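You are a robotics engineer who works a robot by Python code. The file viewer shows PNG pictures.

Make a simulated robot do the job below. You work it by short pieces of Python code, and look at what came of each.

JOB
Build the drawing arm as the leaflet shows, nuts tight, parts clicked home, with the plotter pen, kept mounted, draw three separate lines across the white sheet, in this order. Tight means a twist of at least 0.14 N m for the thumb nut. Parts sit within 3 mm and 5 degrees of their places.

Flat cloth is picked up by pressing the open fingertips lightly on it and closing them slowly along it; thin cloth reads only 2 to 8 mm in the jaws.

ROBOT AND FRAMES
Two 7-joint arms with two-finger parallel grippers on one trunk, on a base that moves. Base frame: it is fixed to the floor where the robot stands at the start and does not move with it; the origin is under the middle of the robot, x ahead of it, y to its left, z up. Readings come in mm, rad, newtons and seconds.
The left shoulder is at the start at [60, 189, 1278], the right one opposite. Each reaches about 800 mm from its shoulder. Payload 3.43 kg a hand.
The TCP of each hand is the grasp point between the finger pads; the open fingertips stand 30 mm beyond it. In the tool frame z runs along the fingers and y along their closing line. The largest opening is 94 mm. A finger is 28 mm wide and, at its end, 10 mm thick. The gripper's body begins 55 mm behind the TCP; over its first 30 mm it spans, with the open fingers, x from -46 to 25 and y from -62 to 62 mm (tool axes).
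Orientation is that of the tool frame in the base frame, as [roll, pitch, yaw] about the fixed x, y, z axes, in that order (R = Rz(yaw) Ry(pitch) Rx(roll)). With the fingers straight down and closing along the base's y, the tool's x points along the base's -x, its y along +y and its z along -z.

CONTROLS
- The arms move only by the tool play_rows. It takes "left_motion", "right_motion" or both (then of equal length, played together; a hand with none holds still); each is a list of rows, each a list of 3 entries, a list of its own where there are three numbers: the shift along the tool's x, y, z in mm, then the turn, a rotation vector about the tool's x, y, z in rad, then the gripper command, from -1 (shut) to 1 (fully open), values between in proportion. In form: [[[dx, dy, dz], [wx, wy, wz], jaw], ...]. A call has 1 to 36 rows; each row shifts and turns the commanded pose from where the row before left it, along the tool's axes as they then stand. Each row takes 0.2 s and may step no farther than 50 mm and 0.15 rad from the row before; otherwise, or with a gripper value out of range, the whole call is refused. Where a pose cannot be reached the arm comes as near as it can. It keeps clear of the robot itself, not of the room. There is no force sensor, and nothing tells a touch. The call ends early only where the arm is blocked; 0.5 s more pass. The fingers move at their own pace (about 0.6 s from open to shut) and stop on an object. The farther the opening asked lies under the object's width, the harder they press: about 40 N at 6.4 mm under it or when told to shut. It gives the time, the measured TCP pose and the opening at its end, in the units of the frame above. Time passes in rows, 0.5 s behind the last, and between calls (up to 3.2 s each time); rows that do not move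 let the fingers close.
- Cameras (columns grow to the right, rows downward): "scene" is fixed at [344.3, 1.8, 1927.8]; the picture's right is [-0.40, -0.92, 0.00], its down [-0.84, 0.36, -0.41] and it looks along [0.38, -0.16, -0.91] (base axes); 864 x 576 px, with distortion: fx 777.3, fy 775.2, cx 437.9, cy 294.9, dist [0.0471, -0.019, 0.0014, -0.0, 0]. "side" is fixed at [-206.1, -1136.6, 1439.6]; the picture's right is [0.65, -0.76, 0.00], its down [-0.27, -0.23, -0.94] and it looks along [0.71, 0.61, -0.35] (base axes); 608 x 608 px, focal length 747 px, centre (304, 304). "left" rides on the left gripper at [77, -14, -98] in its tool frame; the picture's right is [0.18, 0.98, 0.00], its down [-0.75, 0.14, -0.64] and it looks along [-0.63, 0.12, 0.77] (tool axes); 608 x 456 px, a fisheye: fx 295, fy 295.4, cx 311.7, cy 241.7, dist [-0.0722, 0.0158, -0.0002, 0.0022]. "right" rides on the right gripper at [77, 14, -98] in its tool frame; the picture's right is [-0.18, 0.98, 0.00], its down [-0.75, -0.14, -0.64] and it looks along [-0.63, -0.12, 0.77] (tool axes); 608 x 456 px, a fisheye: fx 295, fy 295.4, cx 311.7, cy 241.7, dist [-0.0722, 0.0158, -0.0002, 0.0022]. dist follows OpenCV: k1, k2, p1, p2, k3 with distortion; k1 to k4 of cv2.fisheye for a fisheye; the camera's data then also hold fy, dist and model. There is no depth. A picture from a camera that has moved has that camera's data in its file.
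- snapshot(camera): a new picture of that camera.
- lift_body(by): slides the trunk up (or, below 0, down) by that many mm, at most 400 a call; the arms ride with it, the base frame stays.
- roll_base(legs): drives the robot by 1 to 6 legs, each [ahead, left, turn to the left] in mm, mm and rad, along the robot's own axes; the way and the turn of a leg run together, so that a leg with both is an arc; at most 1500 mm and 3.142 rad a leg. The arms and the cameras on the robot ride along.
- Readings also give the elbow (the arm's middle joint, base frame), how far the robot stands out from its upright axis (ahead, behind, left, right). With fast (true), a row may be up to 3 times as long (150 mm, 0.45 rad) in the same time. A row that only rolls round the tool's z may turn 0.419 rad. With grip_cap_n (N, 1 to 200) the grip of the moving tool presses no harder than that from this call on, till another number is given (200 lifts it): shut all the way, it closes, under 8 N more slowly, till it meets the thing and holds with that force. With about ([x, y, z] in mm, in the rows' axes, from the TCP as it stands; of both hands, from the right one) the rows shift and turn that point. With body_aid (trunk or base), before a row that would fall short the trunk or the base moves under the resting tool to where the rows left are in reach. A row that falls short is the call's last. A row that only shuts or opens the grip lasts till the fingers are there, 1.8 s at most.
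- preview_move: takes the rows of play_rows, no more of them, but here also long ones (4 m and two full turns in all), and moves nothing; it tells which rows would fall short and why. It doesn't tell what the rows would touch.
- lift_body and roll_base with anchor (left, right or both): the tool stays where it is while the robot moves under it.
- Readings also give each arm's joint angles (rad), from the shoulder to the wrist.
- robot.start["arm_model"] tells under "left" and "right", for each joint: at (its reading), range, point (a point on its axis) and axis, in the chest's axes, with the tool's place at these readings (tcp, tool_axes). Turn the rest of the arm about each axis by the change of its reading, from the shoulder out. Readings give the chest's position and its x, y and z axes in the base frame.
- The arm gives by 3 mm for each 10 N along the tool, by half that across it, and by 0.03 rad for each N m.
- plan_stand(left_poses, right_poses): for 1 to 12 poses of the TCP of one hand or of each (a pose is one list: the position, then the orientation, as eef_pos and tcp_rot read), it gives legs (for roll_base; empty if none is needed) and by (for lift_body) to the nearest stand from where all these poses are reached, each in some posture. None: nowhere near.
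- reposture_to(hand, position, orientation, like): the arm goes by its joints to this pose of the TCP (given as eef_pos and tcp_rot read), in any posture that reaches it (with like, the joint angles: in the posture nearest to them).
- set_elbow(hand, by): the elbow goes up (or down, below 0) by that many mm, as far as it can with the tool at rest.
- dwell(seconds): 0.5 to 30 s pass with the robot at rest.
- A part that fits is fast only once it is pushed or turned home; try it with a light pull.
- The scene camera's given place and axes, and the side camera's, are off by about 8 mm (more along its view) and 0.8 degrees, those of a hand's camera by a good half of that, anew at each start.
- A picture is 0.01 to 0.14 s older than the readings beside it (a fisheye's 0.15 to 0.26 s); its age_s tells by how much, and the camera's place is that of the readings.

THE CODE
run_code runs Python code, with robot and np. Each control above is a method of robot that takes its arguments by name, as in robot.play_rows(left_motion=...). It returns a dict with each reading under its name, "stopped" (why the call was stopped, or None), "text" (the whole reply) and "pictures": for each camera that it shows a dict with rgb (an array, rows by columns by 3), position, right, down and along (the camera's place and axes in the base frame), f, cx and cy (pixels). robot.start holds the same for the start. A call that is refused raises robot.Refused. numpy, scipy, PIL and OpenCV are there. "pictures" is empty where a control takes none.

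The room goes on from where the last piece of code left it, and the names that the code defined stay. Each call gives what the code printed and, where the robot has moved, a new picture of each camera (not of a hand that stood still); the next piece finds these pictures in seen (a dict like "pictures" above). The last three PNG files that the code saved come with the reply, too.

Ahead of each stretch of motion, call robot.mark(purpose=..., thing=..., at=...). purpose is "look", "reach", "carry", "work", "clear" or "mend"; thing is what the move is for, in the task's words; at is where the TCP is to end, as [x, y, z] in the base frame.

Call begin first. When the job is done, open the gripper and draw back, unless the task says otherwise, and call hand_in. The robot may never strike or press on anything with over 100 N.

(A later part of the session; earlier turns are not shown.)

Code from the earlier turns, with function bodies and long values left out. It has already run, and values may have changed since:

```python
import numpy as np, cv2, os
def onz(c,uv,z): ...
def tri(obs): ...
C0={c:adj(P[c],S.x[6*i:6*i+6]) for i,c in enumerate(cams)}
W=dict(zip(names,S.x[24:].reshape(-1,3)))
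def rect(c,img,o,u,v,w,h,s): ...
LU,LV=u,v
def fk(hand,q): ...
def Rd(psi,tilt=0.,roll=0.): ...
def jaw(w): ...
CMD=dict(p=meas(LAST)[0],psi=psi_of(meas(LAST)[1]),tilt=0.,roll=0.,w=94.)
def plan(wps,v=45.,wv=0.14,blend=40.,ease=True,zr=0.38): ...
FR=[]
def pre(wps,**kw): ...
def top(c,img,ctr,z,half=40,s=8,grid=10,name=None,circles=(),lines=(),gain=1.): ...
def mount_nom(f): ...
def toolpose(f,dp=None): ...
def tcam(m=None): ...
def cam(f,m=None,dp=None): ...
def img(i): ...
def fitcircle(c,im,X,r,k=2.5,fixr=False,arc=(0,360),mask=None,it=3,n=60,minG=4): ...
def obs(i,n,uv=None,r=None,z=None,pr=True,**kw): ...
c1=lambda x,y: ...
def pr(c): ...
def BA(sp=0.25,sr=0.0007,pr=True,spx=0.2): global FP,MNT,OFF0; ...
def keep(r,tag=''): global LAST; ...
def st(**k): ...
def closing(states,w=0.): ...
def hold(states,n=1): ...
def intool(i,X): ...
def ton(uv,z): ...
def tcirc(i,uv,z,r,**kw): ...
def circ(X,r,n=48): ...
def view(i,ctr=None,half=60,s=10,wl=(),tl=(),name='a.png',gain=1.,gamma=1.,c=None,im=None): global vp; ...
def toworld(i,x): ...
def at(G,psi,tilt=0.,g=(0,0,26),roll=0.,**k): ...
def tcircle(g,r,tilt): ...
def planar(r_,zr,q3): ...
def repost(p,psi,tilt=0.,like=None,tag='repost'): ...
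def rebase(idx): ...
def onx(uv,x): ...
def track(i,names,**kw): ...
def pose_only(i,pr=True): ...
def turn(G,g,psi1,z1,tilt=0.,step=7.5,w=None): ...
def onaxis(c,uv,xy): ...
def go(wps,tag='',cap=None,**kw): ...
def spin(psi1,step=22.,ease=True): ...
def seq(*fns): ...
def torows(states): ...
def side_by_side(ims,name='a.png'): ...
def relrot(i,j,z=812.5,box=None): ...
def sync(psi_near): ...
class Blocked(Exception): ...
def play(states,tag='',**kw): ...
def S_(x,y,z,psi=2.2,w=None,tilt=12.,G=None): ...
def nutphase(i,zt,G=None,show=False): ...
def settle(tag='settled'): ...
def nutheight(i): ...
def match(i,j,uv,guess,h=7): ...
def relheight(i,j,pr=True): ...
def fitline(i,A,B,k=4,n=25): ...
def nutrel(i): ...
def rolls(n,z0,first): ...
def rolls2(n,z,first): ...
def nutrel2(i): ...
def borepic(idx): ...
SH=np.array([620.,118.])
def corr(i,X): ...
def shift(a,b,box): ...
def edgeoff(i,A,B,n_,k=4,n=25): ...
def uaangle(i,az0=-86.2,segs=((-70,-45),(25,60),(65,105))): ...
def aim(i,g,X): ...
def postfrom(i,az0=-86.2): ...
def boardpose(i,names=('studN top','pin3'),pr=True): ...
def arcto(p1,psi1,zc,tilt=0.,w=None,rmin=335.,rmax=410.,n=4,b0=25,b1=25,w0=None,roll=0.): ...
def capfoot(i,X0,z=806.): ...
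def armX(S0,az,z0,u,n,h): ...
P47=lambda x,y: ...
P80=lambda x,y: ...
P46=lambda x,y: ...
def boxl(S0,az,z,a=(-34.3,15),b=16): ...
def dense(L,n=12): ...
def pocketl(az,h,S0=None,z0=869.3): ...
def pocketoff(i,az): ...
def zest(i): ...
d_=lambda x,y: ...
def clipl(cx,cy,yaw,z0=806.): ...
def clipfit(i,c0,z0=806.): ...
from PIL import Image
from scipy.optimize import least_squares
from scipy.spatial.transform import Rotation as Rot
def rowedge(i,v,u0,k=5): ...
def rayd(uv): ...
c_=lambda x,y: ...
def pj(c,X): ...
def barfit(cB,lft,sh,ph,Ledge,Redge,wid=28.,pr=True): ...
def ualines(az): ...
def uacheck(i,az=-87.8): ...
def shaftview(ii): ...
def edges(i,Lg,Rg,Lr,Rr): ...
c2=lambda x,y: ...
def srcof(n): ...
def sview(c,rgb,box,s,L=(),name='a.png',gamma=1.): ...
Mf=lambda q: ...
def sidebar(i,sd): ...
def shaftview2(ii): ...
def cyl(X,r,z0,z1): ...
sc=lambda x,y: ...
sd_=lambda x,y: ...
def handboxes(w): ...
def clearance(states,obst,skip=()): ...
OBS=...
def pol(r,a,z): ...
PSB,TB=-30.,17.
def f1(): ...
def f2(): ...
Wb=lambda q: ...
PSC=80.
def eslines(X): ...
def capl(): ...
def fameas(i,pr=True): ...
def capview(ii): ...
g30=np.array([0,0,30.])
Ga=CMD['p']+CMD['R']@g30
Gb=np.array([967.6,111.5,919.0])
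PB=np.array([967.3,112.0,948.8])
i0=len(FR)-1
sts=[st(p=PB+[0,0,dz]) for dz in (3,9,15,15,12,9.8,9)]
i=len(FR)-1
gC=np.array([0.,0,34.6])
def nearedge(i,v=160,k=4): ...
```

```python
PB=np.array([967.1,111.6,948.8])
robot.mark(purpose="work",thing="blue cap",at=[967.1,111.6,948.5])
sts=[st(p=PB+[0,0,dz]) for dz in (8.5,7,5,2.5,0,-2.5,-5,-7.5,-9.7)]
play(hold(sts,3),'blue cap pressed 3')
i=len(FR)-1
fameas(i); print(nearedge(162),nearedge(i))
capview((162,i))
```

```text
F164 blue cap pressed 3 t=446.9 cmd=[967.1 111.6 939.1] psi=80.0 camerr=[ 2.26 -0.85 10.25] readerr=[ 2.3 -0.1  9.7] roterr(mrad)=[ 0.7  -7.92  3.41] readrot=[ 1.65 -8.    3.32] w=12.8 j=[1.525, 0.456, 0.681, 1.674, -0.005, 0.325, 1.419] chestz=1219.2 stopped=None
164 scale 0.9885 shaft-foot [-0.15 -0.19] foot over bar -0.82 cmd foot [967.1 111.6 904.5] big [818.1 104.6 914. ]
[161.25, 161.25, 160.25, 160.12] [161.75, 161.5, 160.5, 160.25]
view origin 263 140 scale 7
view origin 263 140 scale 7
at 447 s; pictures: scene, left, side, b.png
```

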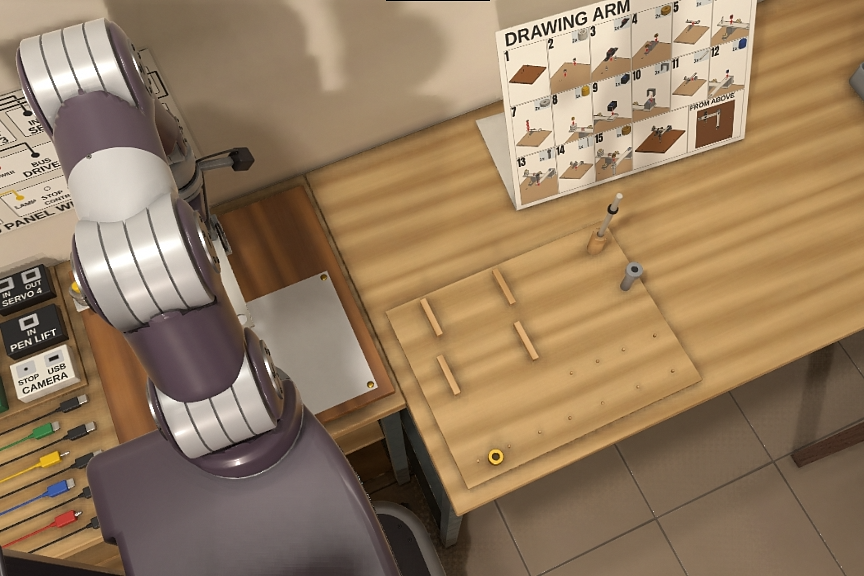

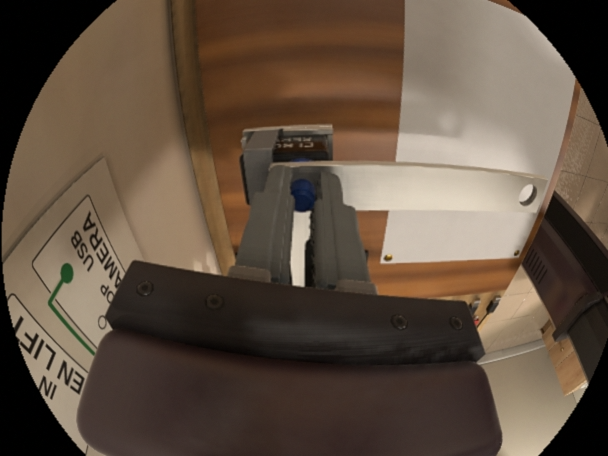

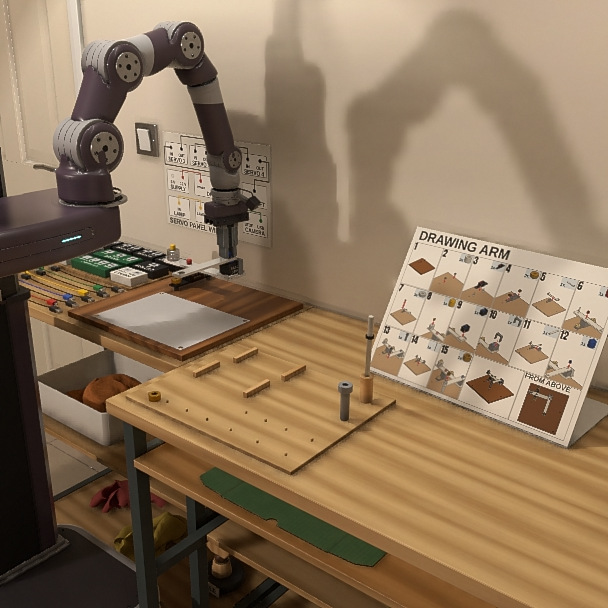

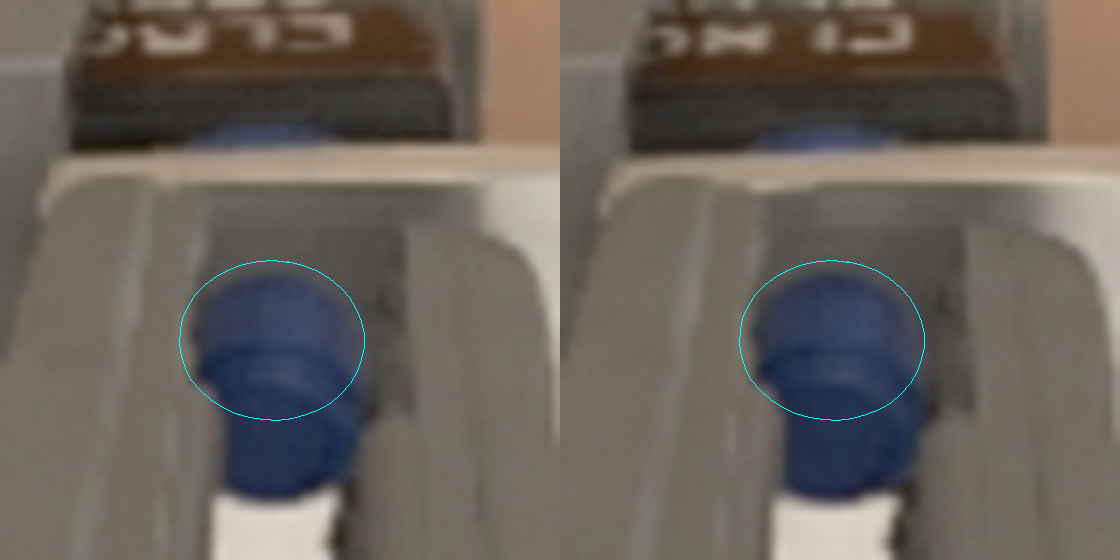

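```python
robot.mark(purpose="work",thing="blue cap",at=[967.3,111.7,949])
sts=[st(p=np.array([967.3,111.7,948.8+dz])) for dz in (-7,-4,-1.6,0.2,1.2)]
play(hold(sts,3),'blue cap pull 4')
i=len(FR)-1
fameas(i); print(nearedge(162),nearedge(164),nearedge(i))
capview((162,164,i))
```

```text
F165 blue cap pull 4 t=448.6 cmd=[967.3 111.7 950. ] psi=80.0 camerr=[-0.35  0.06 -1.89] readerr=[ 0.2 -0.1 -1.8] roterr(mrad)=[ 3.92 -0.27  4.17] readrot=[3.4  2.04 3.33] w=12.8 j=[1.524, 0.445, 0.681, 1.684, -0.012, 0.33, 1.428] chestz=1219.6 stopped=None
165 scale 0.9924 shaft-foot [ 0.43 -0.43] foot over bar -1.52 cmd foot [967.3 111.7 915.4] big [816.5 105.9 914. ]
[161.25, 161.25, 160.25, 160.12] [161.75, 161.5, 160.5, 160.25] [161.75, 161.5, 160.62, 160.38]
view origin 263 140 scale 7
view origin 263 140 scale 7
view origin 263 140 scale 7
at 449 s; pictures: scene, side, b.png
```

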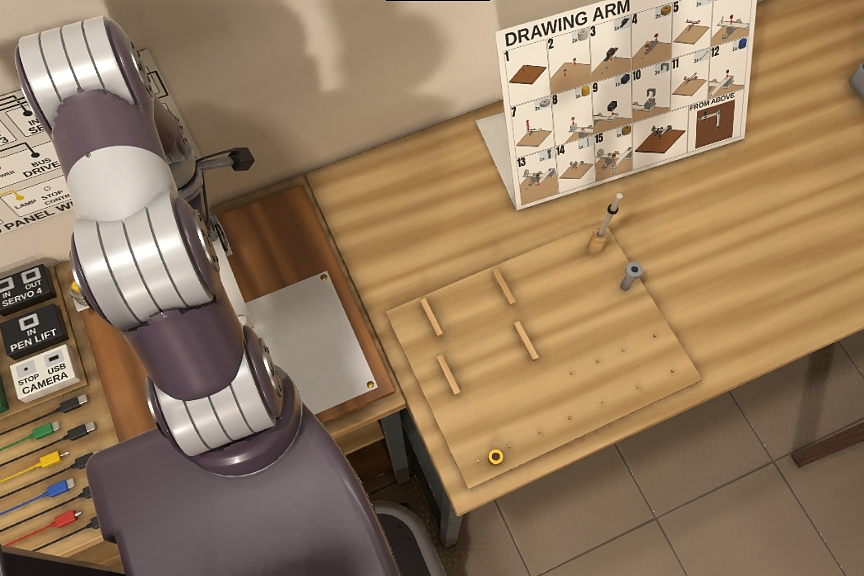

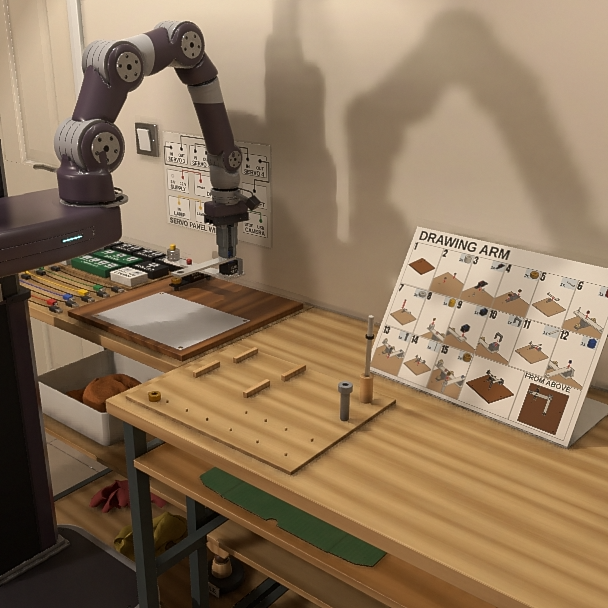

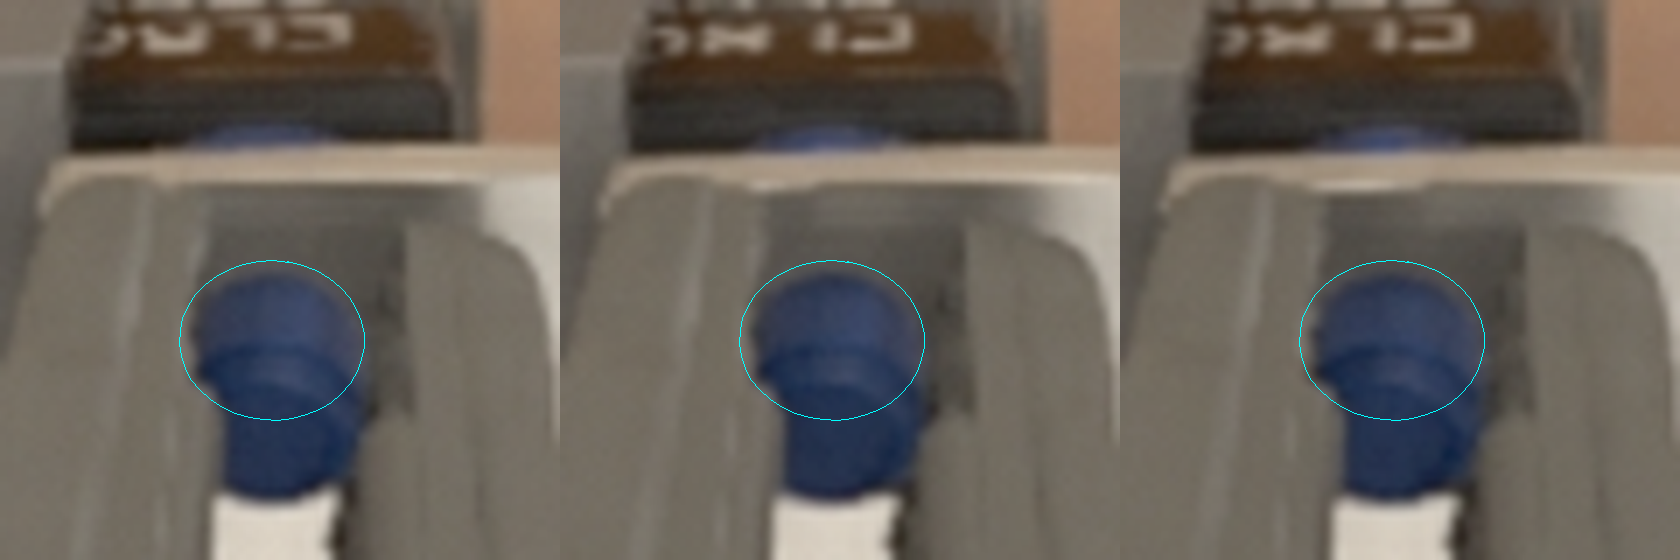

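```python
im=rect(C0['scene'],seen['scene']['rgb'],W['leaf tl'],LU,LV,420,300,4)
Image.fromarray(im).crop((0,700,1680,1200)).save('a.png')
im2=rect(C0['side'],seen['side']['rgb'],W['leaf tl'],LU,LV,420,300,4)
Image.fromarray(im2).crop((0,700,1680,1200)).save('b.png')
am=robot.start['arm_model']['left']
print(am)
print(srcof('fk'))
print(onz(C0['scene'],(460,515),800),onz(C0['scene'],(388,312),806))
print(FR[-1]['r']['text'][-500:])
```

```text
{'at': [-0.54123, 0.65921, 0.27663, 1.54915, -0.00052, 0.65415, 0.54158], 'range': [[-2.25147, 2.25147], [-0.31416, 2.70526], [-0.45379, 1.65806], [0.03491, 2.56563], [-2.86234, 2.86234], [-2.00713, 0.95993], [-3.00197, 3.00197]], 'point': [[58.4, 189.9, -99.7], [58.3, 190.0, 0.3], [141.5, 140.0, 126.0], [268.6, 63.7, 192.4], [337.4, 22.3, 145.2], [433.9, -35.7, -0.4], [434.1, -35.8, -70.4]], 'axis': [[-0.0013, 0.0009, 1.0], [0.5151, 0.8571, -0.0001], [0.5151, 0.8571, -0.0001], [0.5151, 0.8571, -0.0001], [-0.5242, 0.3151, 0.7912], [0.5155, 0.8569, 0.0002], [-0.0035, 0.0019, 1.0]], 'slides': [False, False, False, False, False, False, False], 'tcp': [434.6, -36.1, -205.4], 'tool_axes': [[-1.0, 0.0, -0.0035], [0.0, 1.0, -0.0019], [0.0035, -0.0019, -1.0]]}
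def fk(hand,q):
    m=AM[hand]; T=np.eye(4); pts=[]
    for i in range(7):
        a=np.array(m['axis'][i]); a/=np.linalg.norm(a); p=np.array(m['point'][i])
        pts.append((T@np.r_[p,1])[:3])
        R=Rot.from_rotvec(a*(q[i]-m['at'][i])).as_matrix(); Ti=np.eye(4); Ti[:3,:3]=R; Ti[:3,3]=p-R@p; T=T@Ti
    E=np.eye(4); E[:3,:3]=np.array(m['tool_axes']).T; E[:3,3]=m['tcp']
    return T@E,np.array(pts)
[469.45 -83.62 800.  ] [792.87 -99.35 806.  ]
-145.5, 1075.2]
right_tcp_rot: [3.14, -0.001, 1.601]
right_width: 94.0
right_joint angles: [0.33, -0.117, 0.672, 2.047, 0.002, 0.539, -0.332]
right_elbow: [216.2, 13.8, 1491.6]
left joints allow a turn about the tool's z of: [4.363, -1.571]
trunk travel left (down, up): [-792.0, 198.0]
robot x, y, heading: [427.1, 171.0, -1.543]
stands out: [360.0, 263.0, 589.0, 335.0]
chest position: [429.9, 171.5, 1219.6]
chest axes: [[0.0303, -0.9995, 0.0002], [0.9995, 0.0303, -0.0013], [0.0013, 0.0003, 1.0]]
at 449 s; pictures: a.png, b.png
```

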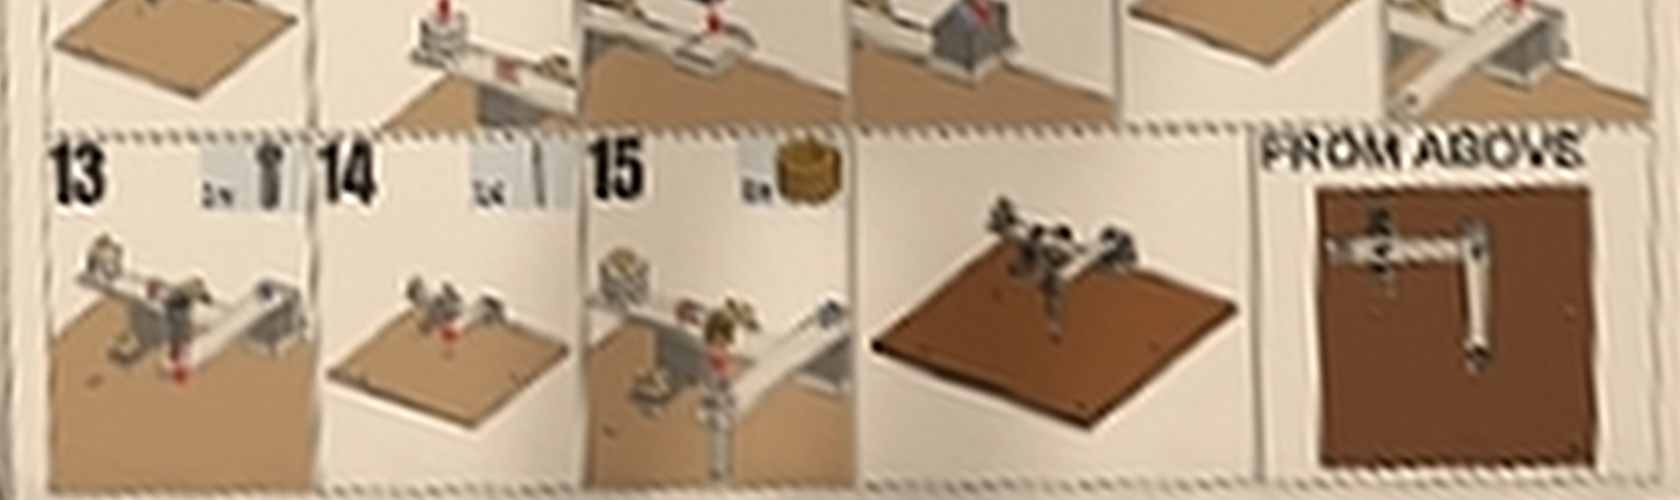

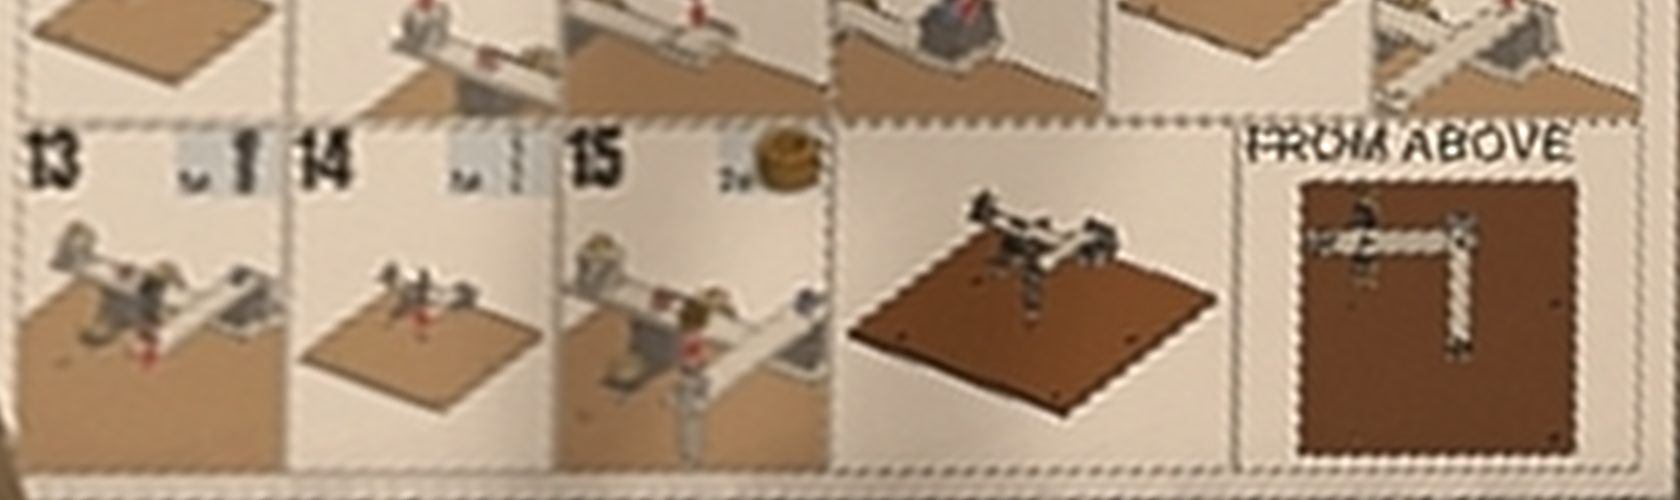

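```python
print(srcof('rebase')); print(srcof('toolpose')); print(srcof('keep')); print(srcof('cam')); print(srcof('sync'))
AMl=robot.start['arm_model']['left']; RNG=np.array(AMl['range'])
rr=FR[-1]['r']; CA=np.array(rr['chest axes']).T; CP=np.array(rr['chest position'])
def ik(p,R,dch=(0,0,0),q0=None,margin=0.05):
    cpos=CP+np.array(dch,float)
    pl=CA.T@(np.array(p)-cpos); Rl=CA.T@R
    az=np.arctan2(pl[1]-190,pl[0]-58.4)
    best=None
    for j7 in (0.,1.5,-1.5):
        qs=np.array([az,0.9,0.45,1.3,0,0.5,j7]) if q0 is None else np.array(q0)
        def res(q):
            Tq,_=fk('left',q); return np.r_[(Tq[:3,3]-pl),200*Rot.from_matrix(Tq[:3,:3].T@Rl).as_rotvec(),0.05*(q-qs)]
        s=least_squares(res,np.clip(qs,RNG[:,0]+margin+1e-3,RNG[:,1]-margin-1e-3),bounds=(RNG[:,0]+margin,RNG[:,1]-margin))
        e=np.linalg.norm(s.fun[:6])
        if best is None or e<best[0]: best=(e,s.x)
        if e<0.5: break
    return round(best[0],1),np.round(best[1],2)
for dx in (0,-100,-130):
  for dz in (0,60):
    sh=SH+[dx,0]
    out=[]
    for nm,G,g in (('sleeve',(691.5,-459.6,866),30),('pen',(770.3,-449.3,945),22)):
        az=np.degrees(np.arctan2(G[1]-sh[1],G[0]-sh[0]))
        for tl in range(0,32,2):
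            w_=at(G,az,tl,(0,0,g)); e,q=ik(w_['p'],Rd(az,tl),(dx,0,dz))
            if e<0.5: out.append((nm,tl,q.tolist())); break
    print(dx,dz,out)
```

```text
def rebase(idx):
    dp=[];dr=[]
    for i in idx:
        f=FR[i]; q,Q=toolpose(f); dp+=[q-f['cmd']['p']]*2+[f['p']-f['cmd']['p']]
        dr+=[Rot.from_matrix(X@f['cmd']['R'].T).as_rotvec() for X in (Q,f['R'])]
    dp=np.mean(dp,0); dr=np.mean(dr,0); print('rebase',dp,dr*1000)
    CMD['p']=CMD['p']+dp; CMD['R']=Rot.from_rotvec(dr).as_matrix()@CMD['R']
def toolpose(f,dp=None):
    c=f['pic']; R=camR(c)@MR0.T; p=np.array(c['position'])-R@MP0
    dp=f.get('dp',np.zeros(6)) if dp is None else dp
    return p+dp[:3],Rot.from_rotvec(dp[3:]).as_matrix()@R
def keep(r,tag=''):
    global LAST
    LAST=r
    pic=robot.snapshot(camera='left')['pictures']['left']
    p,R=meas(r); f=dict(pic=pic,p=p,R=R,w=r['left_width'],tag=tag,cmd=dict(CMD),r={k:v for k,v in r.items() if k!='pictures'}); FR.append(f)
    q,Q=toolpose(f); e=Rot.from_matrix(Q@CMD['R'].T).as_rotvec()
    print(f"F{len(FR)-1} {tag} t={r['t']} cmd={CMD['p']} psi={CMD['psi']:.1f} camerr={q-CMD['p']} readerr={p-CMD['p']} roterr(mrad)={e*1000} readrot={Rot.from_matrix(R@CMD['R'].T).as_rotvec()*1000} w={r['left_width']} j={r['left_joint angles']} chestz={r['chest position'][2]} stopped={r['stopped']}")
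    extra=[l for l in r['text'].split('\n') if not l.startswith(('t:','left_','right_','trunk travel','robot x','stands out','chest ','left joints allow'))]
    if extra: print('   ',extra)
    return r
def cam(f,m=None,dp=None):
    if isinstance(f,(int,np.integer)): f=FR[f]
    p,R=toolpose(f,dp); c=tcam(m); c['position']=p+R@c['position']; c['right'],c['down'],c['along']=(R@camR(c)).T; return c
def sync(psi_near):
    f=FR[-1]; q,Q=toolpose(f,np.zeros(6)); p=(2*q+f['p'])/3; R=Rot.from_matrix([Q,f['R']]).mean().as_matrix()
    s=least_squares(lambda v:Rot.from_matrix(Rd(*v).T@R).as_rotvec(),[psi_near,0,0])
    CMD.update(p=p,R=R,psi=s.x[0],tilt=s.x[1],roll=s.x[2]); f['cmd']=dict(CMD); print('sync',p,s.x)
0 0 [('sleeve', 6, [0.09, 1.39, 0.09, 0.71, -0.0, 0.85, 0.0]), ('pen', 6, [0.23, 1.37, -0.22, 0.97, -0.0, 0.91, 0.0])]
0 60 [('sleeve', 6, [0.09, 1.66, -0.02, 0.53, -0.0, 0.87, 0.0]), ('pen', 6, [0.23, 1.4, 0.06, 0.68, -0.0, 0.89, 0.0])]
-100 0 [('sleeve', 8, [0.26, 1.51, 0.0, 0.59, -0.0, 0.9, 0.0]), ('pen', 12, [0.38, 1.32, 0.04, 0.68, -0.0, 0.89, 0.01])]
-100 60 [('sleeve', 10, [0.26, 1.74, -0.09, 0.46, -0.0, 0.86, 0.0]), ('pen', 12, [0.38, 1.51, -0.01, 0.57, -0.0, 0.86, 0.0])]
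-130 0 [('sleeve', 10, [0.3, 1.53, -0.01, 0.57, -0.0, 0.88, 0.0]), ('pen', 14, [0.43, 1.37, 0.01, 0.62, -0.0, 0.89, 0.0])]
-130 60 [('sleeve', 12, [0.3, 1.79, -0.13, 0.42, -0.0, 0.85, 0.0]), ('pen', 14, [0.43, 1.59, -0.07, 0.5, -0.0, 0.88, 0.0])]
at 449 s; pictures: none, as the robot has not moved
```

```python
PSS,TS=-83.,8.
GS=np.array([691.5,-459.6,865.6])
hov=at(GS,PSS,TS,(0,0,62))
robot.mark(purpose="clear",thing="blue cap",at=[967.3,111.7,968])
s_rel=np.array([st(p=np.array([967.3,111.7,948.7])),st(p=np.array([967.3,111.7,948.7]),w=26),st(p=np.array([967.3,111.7,950.]),w=26),st(p=np.array([967.3,111.7,958.]),w=26),st(p=np.array([967.3,111.7,970.]),w=30)])
def f2(): return plan([dict(p=CMD['p']+[0,-3,16],b=12),dict(p=pol(385,-20,985),psi=45,w=42,b=150),dict(p=pol(415,-48,970),psi=-15,tilt=2,b=150),dict(p=np.array([712,-330,945.]),psi=-70,tilt=6,b=100),dict(p=hov['p'],psi=PSS,tilt=TS)],wv=0.15)
allS=seq(lambda:s_rel,f2)
print(len(allS),clearance(allS,OBS))
print(clearance([st(**at(GS,PSS,TS,(0,0,62)),w=42),st(**at(GS,PSS,TS,(0,0,30)),w=42)],OBS))
rows=torows(allS); print(max(np.linalg.norm(r_[1]) for r_ in rows))
print(robot.preview_move(left_motion=rows)['text'])
```

```text
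27 {'pen': (np.float64(26.2), 24.5, 4), 'ring': (np.float64(32.5), 24.75, 2), 'stand': (np.float64(56.0), 24.75, 0), 'sleeve': (np.float64(33.3), 26.0, 0), 'head': (np.float64(25.6), 26.0, 0)}
{'pen': (np.float64(22.5), 1.0, 5), 'ring': (np.float64(28.0), 1.0, 4), 'stand': (np.float64(39.7), 1.0, 0), 'sleeve': (np.float64(13.3), 1.0, 1), 'head': (np.float64(7.0), 1.0, 1)}
0.14719652025288377
every row is in reach
at 449 s; pictures: scene, side
```

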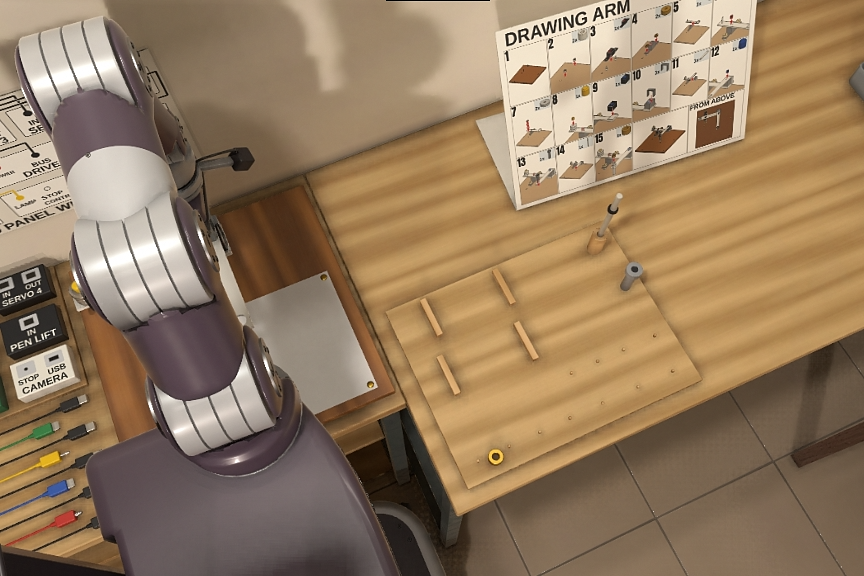

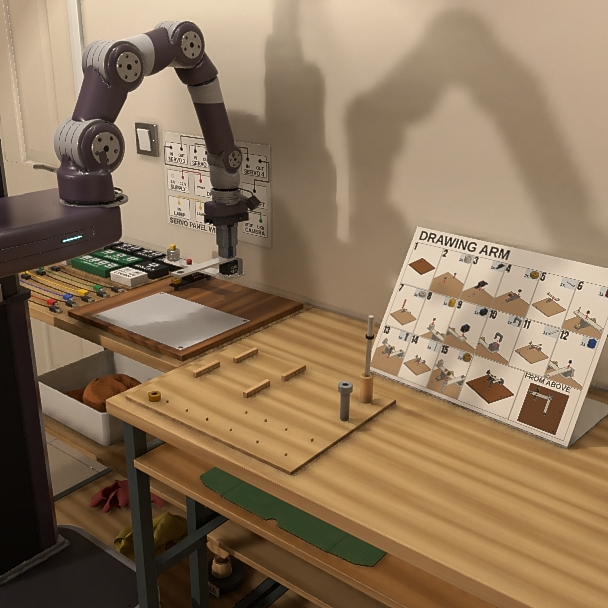

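```python
robot.mark(purpose="clear",thing="blue cap",at=[967.3,111.7,970])
play(s_rel,'blue cap released')
robot.mark(purpose="reach",thing="pen sleeve",at=[round(float(x),1) for x in hov['p']])
play(hold(f2(),3),'over sleeve')
i=len(FR)-1
c=cam(i)
hd=fitcircle(c,img(i),np.array([691.5,-459.6,872.]),5.2,k=5); hd=fitcircle(c,img(i),hd[0],hd[1],k=2); print('bore',hd)
ho=fitcircle(c,img(i),hd[0],12.5,k=3,arc=(-180,0)); print('head rim',ho)
ft=fitcircle(c,img(i),np.r_[hd[0][:2],806],8,k=4,arc=(20,170)); print('foot',ft)
view(i,ctr=(305,165),half=60,s=8,wl=[circ(hd[0],hd[1]),circ(ho[0],ho[1]),circ(ho[0]-[0,0,10],ho[1]),circ(ft[0],ft[1])],name='b.png',gamma=0.8)
view(i-1,ctr=(303,175),half=45,s=8,name='a.png',gamma=0.8)
```

```text
F166 blue cap released t=450.4 cmd=[967.3 111.7 970. ] psi=80.0 camerr=[0.5  0.96 0.82] readerr=[ 0.3 -0.2  2.1] roterr(mrad)=[2.85 2.15 1.85] readrot=[3.57 3.02 3.33] w=29.8 j=[1.524, 0.391, 0.658, 1.712, -0.01, 0.382, 1.426] chestz=1219.6 stopped=None
F167 over sleeve t=456.3 cmd=[ 690.45 -451.04  927.  ] psi=-83.0 camerr=[ 0.88 -1.03  0.72] readerr=[ 1.25 -2.16  1.6 ] roterr(mrad)=[-1.34 -2.14  5.94] readrot=[-0.05 -2.59  5.39] w=41.6 j=[0.096, 1.171, 0.241, 0.824, -0.003, 0.761, 0.003] chestz=1219.5 stopped=None
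bore (array([ 692.38, -460.64,  872.  ]), np.float64(5.385300908060312), np.float64(0.12099034276822178), np.float64(1.0))
head rim (array([ 692.34, -460.45,  872.  ]), np.float64(12.499283125433754), np.float64(0.11936782460387613), np.float64(1.0))
foot (array([ 692.83, -461.7 ,  806.  ]), np.float64(8.30779204213232), np.float64(0.1185037013749881), np.float64(1.0))
view origin 245 105 scale 8
view origin 258 130 scale 8
at 456 s; pictures: scene, left, side, b.png, a.png
```

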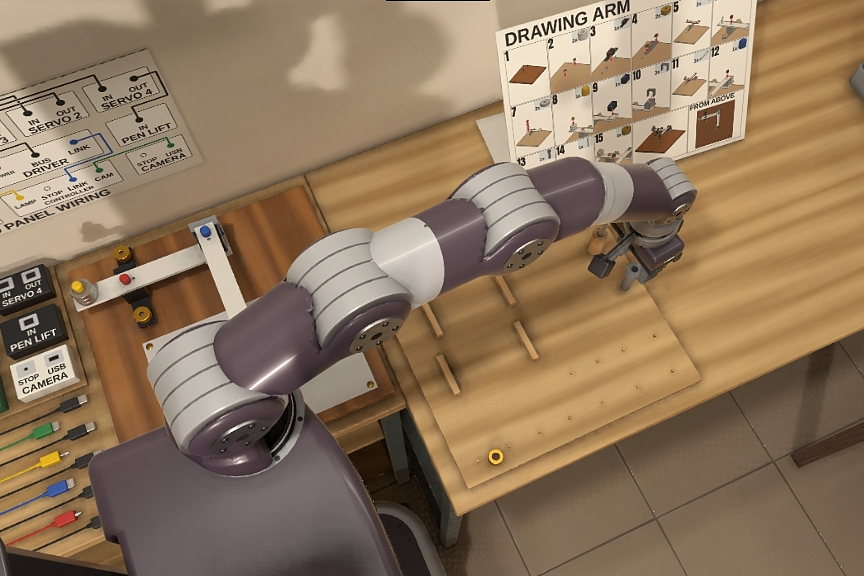

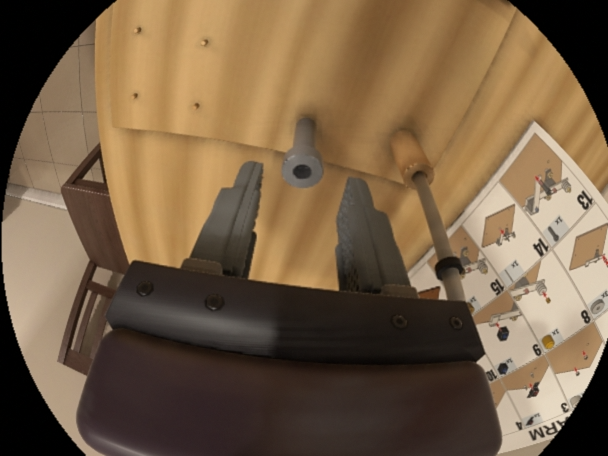

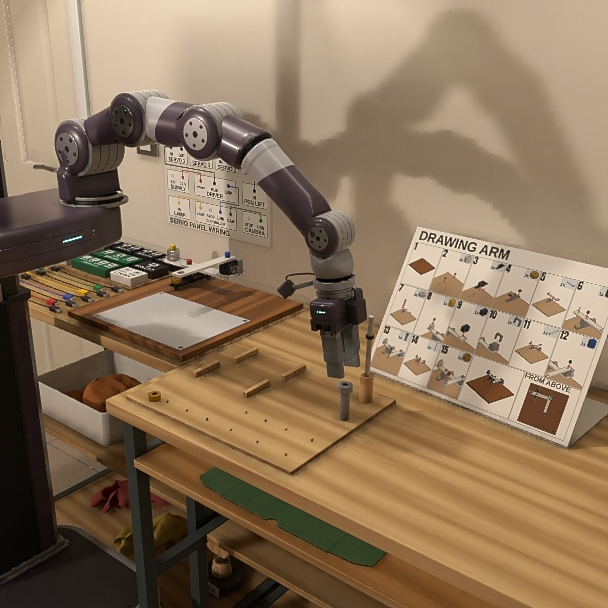

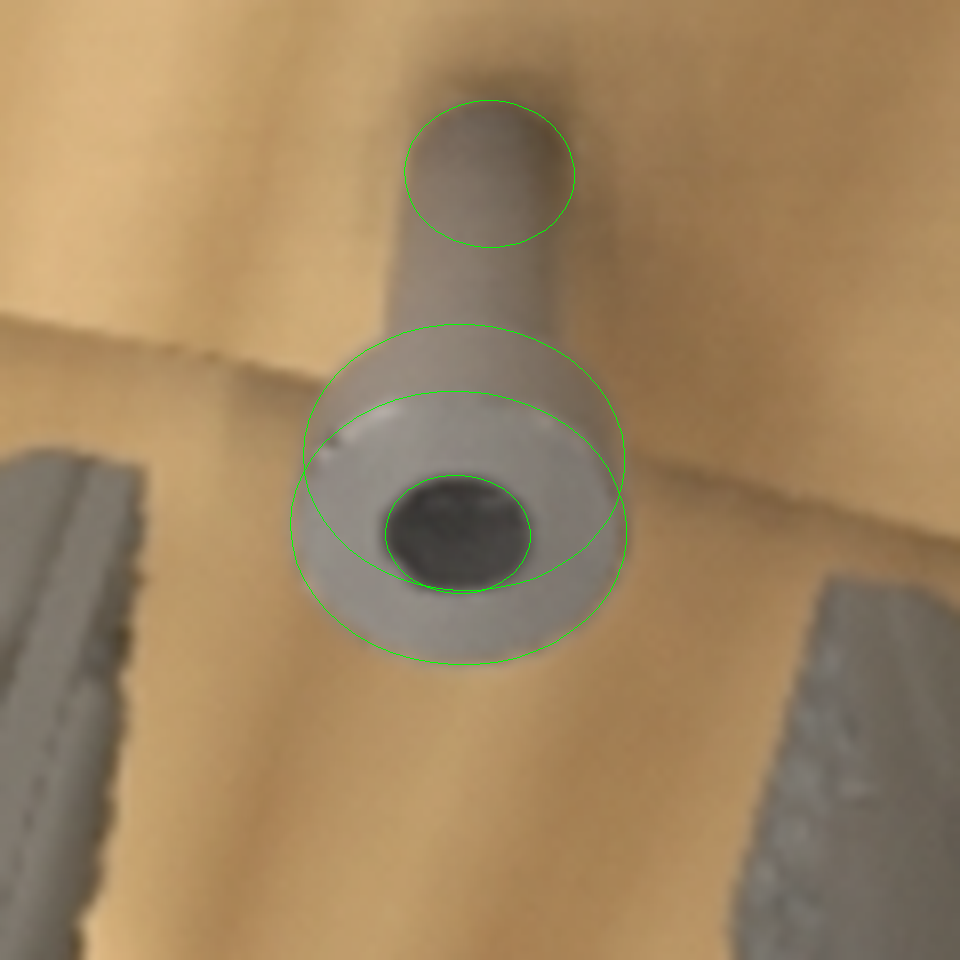

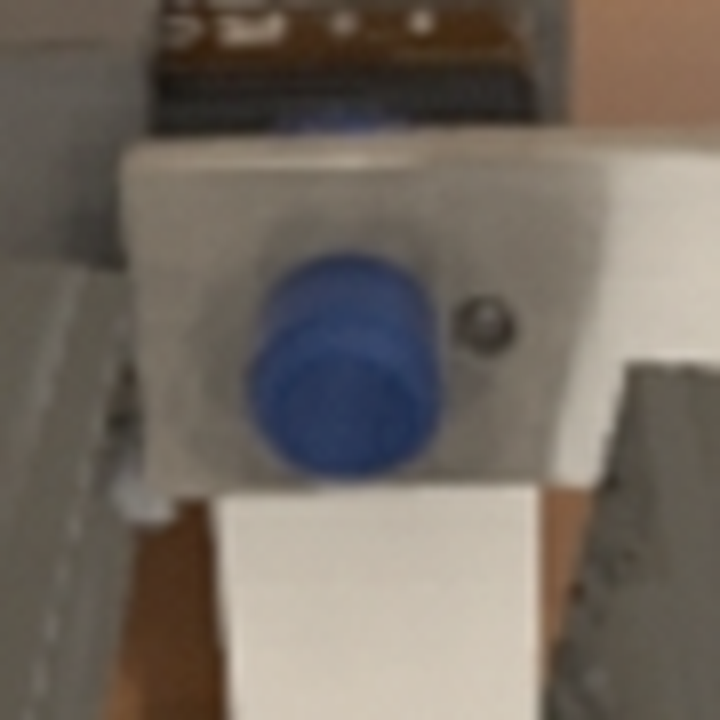

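```python
o=[]
for i,uv in ((150,(189,194)),(151,(155,252)),(167,None),(124,None)):
    c=cam(i)
    X0=onz(c,uv,872) if uv else np.array([692,-460,872.])
    b=fitcircle(c,img(i),X0,5.4,k=5); b=fitcircle(c,img(i),b[0],5.4,k=2); o.append((c,pj(c,b[0]))); print(i,np.round(b[0],1),round(b[1],2))
Xs=tri(o); print(Xs); Xs=Xs[0]
Ls=[circ(Xs,12.5),circ(Xs,5.4),circ(Xs-[0,0,10],12.5),circ(np.r_[Xs[:2],806],8)]
view(151,ctr=(175,195),half=85,s=6,wl=Ls,name='a.png',gamma=0.8)
Lp=[circ(np.array([771.6,-447.5,z]),r_) for z,r_ in ((854,11.5),(854,5.3))]+[circ(np.array([770.6,-449.3,z]),7.5) for z in (928,935)]
view(167,ctr=(435,225),half=100,s=5,wl=Lp,name='b.png',gamma=0.8)
```

```text
150 [ 692.  -459.7  872. ] 5.36
151 [ 693.  -461.3  872. ] 5.61
167 [ 692.4 -460.6  872. ] 5.39
124 [ 694.1 -460.5  872. ] 5.16
(array([ 692.07, -459.8 ,  872.75]), [array([-0.6,  1.6]), array([ 0.4, -0.1]), array([-0.1, -0.5]), array([-0.3, -0.4])])
view origin 90 110 scale 6
view origin 335 125 scale 5
at 456 s; pictures: a.png, b.png
```

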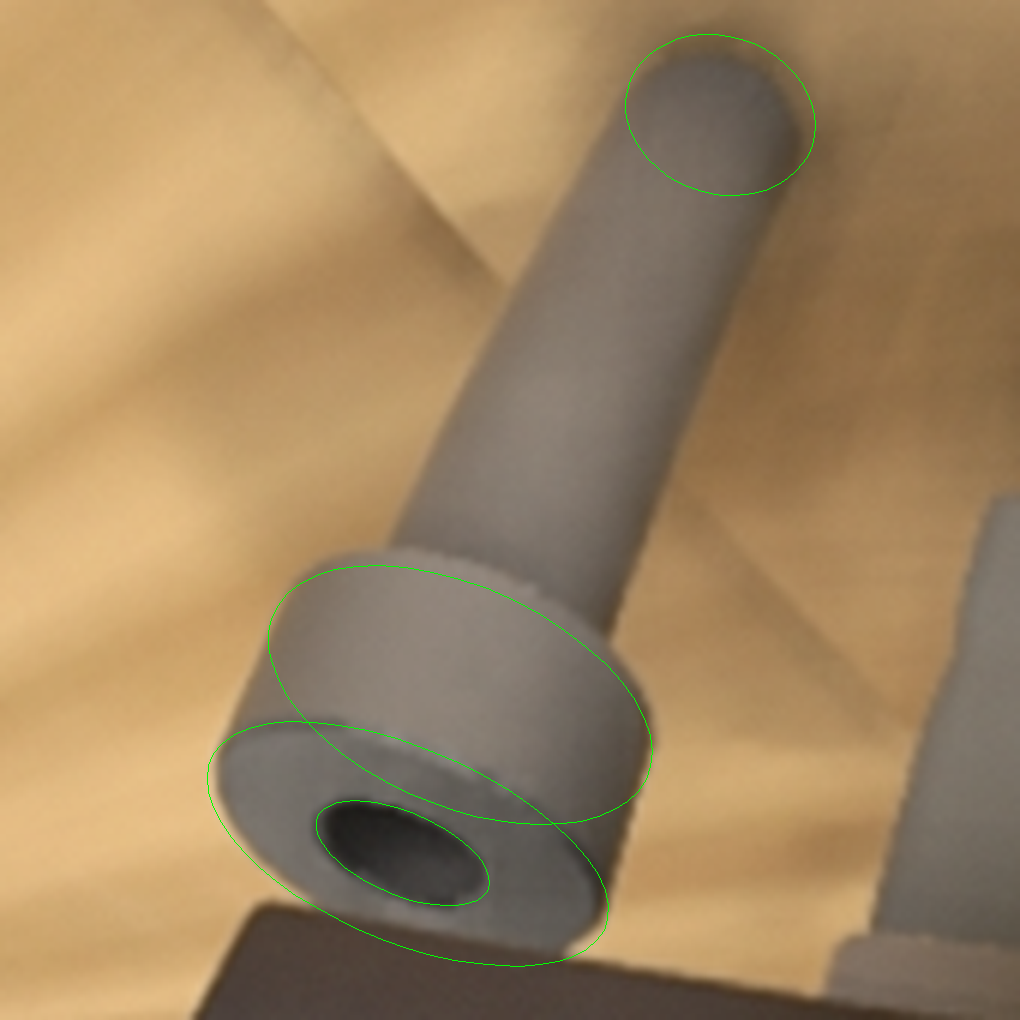

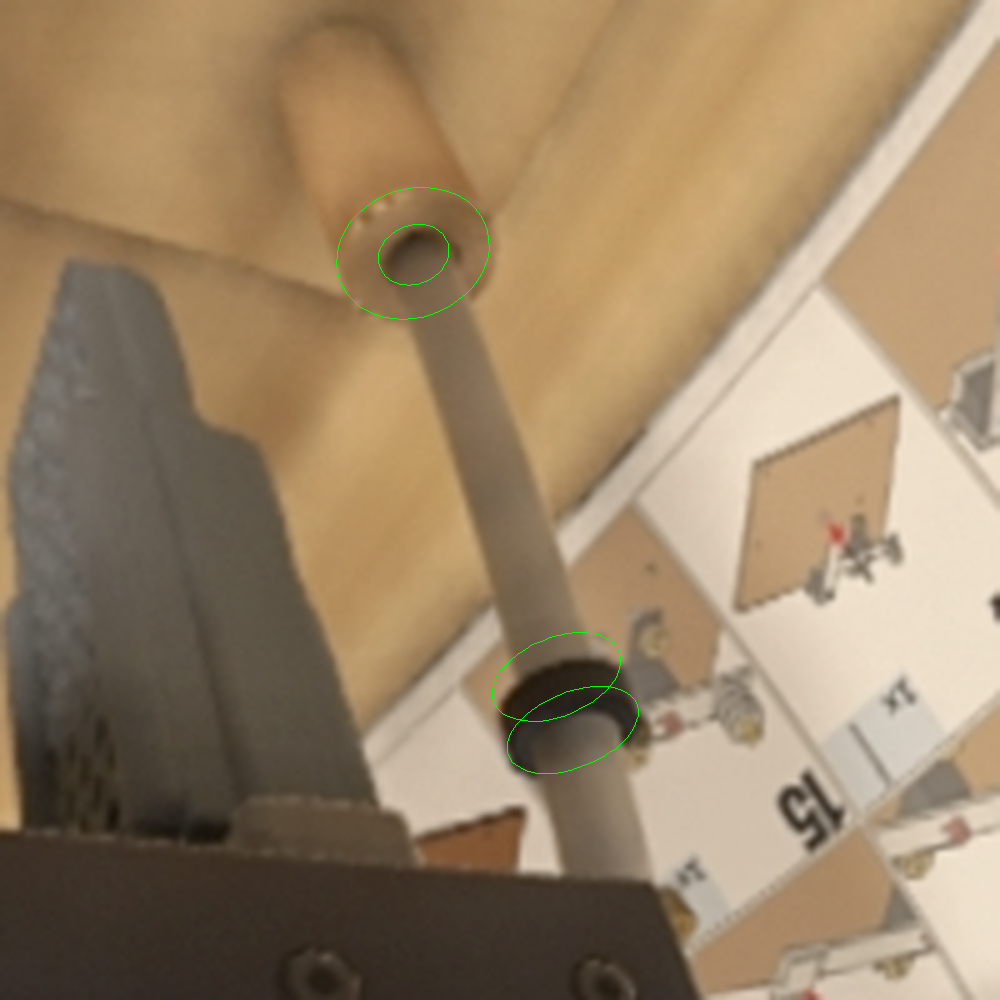

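```python
Xs=onz(cam(167),pj(cam(167),hd[0]),872.7); print(Xs)
d=np.r_[Xs[:2],865.5]-toworld(167,(0,0,62)); print(d)
G2=GS+d
robot.mark(purpose="reach",thing="pen sleeve",at=[round(float(x),1) for x in at(G2,PSS,TS,(0,0,30))['p']])
sts=[st(**at(G2,PSS,TS,(0,0,z)),w=w) for z,w in ((56,42),(45,40),(36,38),(31,36),(30,33))]
play(hold(sts,2),'round sleeve')
i=len(FR)-1
b=fitcircle(cam(i),img(i),Xs,5.4,k=4); b=fitcircle(cam(i),img(i),b[0],5.4,k=2); q=intool(i,b[0]); print(b,q)
if abs(q[1])<1.0:
    play(hold(closing([st()])[1:],2),'grip sleeve',grip_cap_n=40)
    i=len(FR)-1
    b=fitcircle(cam(i),img(i),Xs,5.4,k=4); b=fitcircle(cam(i),img(i),b[0],5.4,k=2); q=intool(i,b[0]); print(b,q)
view(i,ctr=(305,175),half=60,s=8,wl=[circ(b[0],b[1]),circ(b[0],12.5),circ(b[0]-[0,0,12],12.5),circ(np.r_[b[0][:2],806],6.5),circ(np.r_[b[0][:2],808],8)],name='b.png',gamma=0.8)
```

```text
[ 692.27 -460.17  872.7 ]
[-0.29  0.54 -0.83]
F168 round sleeve t=458.4 cmd=[ 690.7  -454.92  894.48] psi=-83.0 camerr=[-0.19 -2.66  2.88] readerr=[ 2.   -1.58  3.52] roterr(mrad)=[ 2.57 -1.36  4.24] readrot=[ 3.17 -4.19  5.66] w=32.7 j=[0.096, 1.295, 0.204, 0.73, -0.005, 0.775, 0.005] chestz=1219.5 stopped=None
(array([ 691.42, -461.57,  872.7 ]), np.float64(5.6033459575160185), np.float64(0.1264789188522677), np.float64(1.0)) [-0.66  0.36 24.98]
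F169 grip sleeve t=459.4 cmd=[ 690.7  -454.92  894.48] psi=-83.0 camerr=[ 0.39 -0.41  1.42] readerr=[ 1.7  -2.18  1.82] roterr(mrad)=[2.75 0.06 5.41] readrot=[ 1.93 -2.34  6.39] w=23.8 j=[0.098, 1.29, 0.209, 0.737, -0.002, 0.766, 0.0] chestz=1219.5 stopped=None
(array([ 691.52, -458.89,  872.7 ]), np.float64(5.592156463917309), np.float64(0.12401935528583782), np.float64(1.0)) [-0.39 -0.04 23.47]
view origin 245 115 scale 8
at 459 s; pictures: scene, left, side, b.png
```

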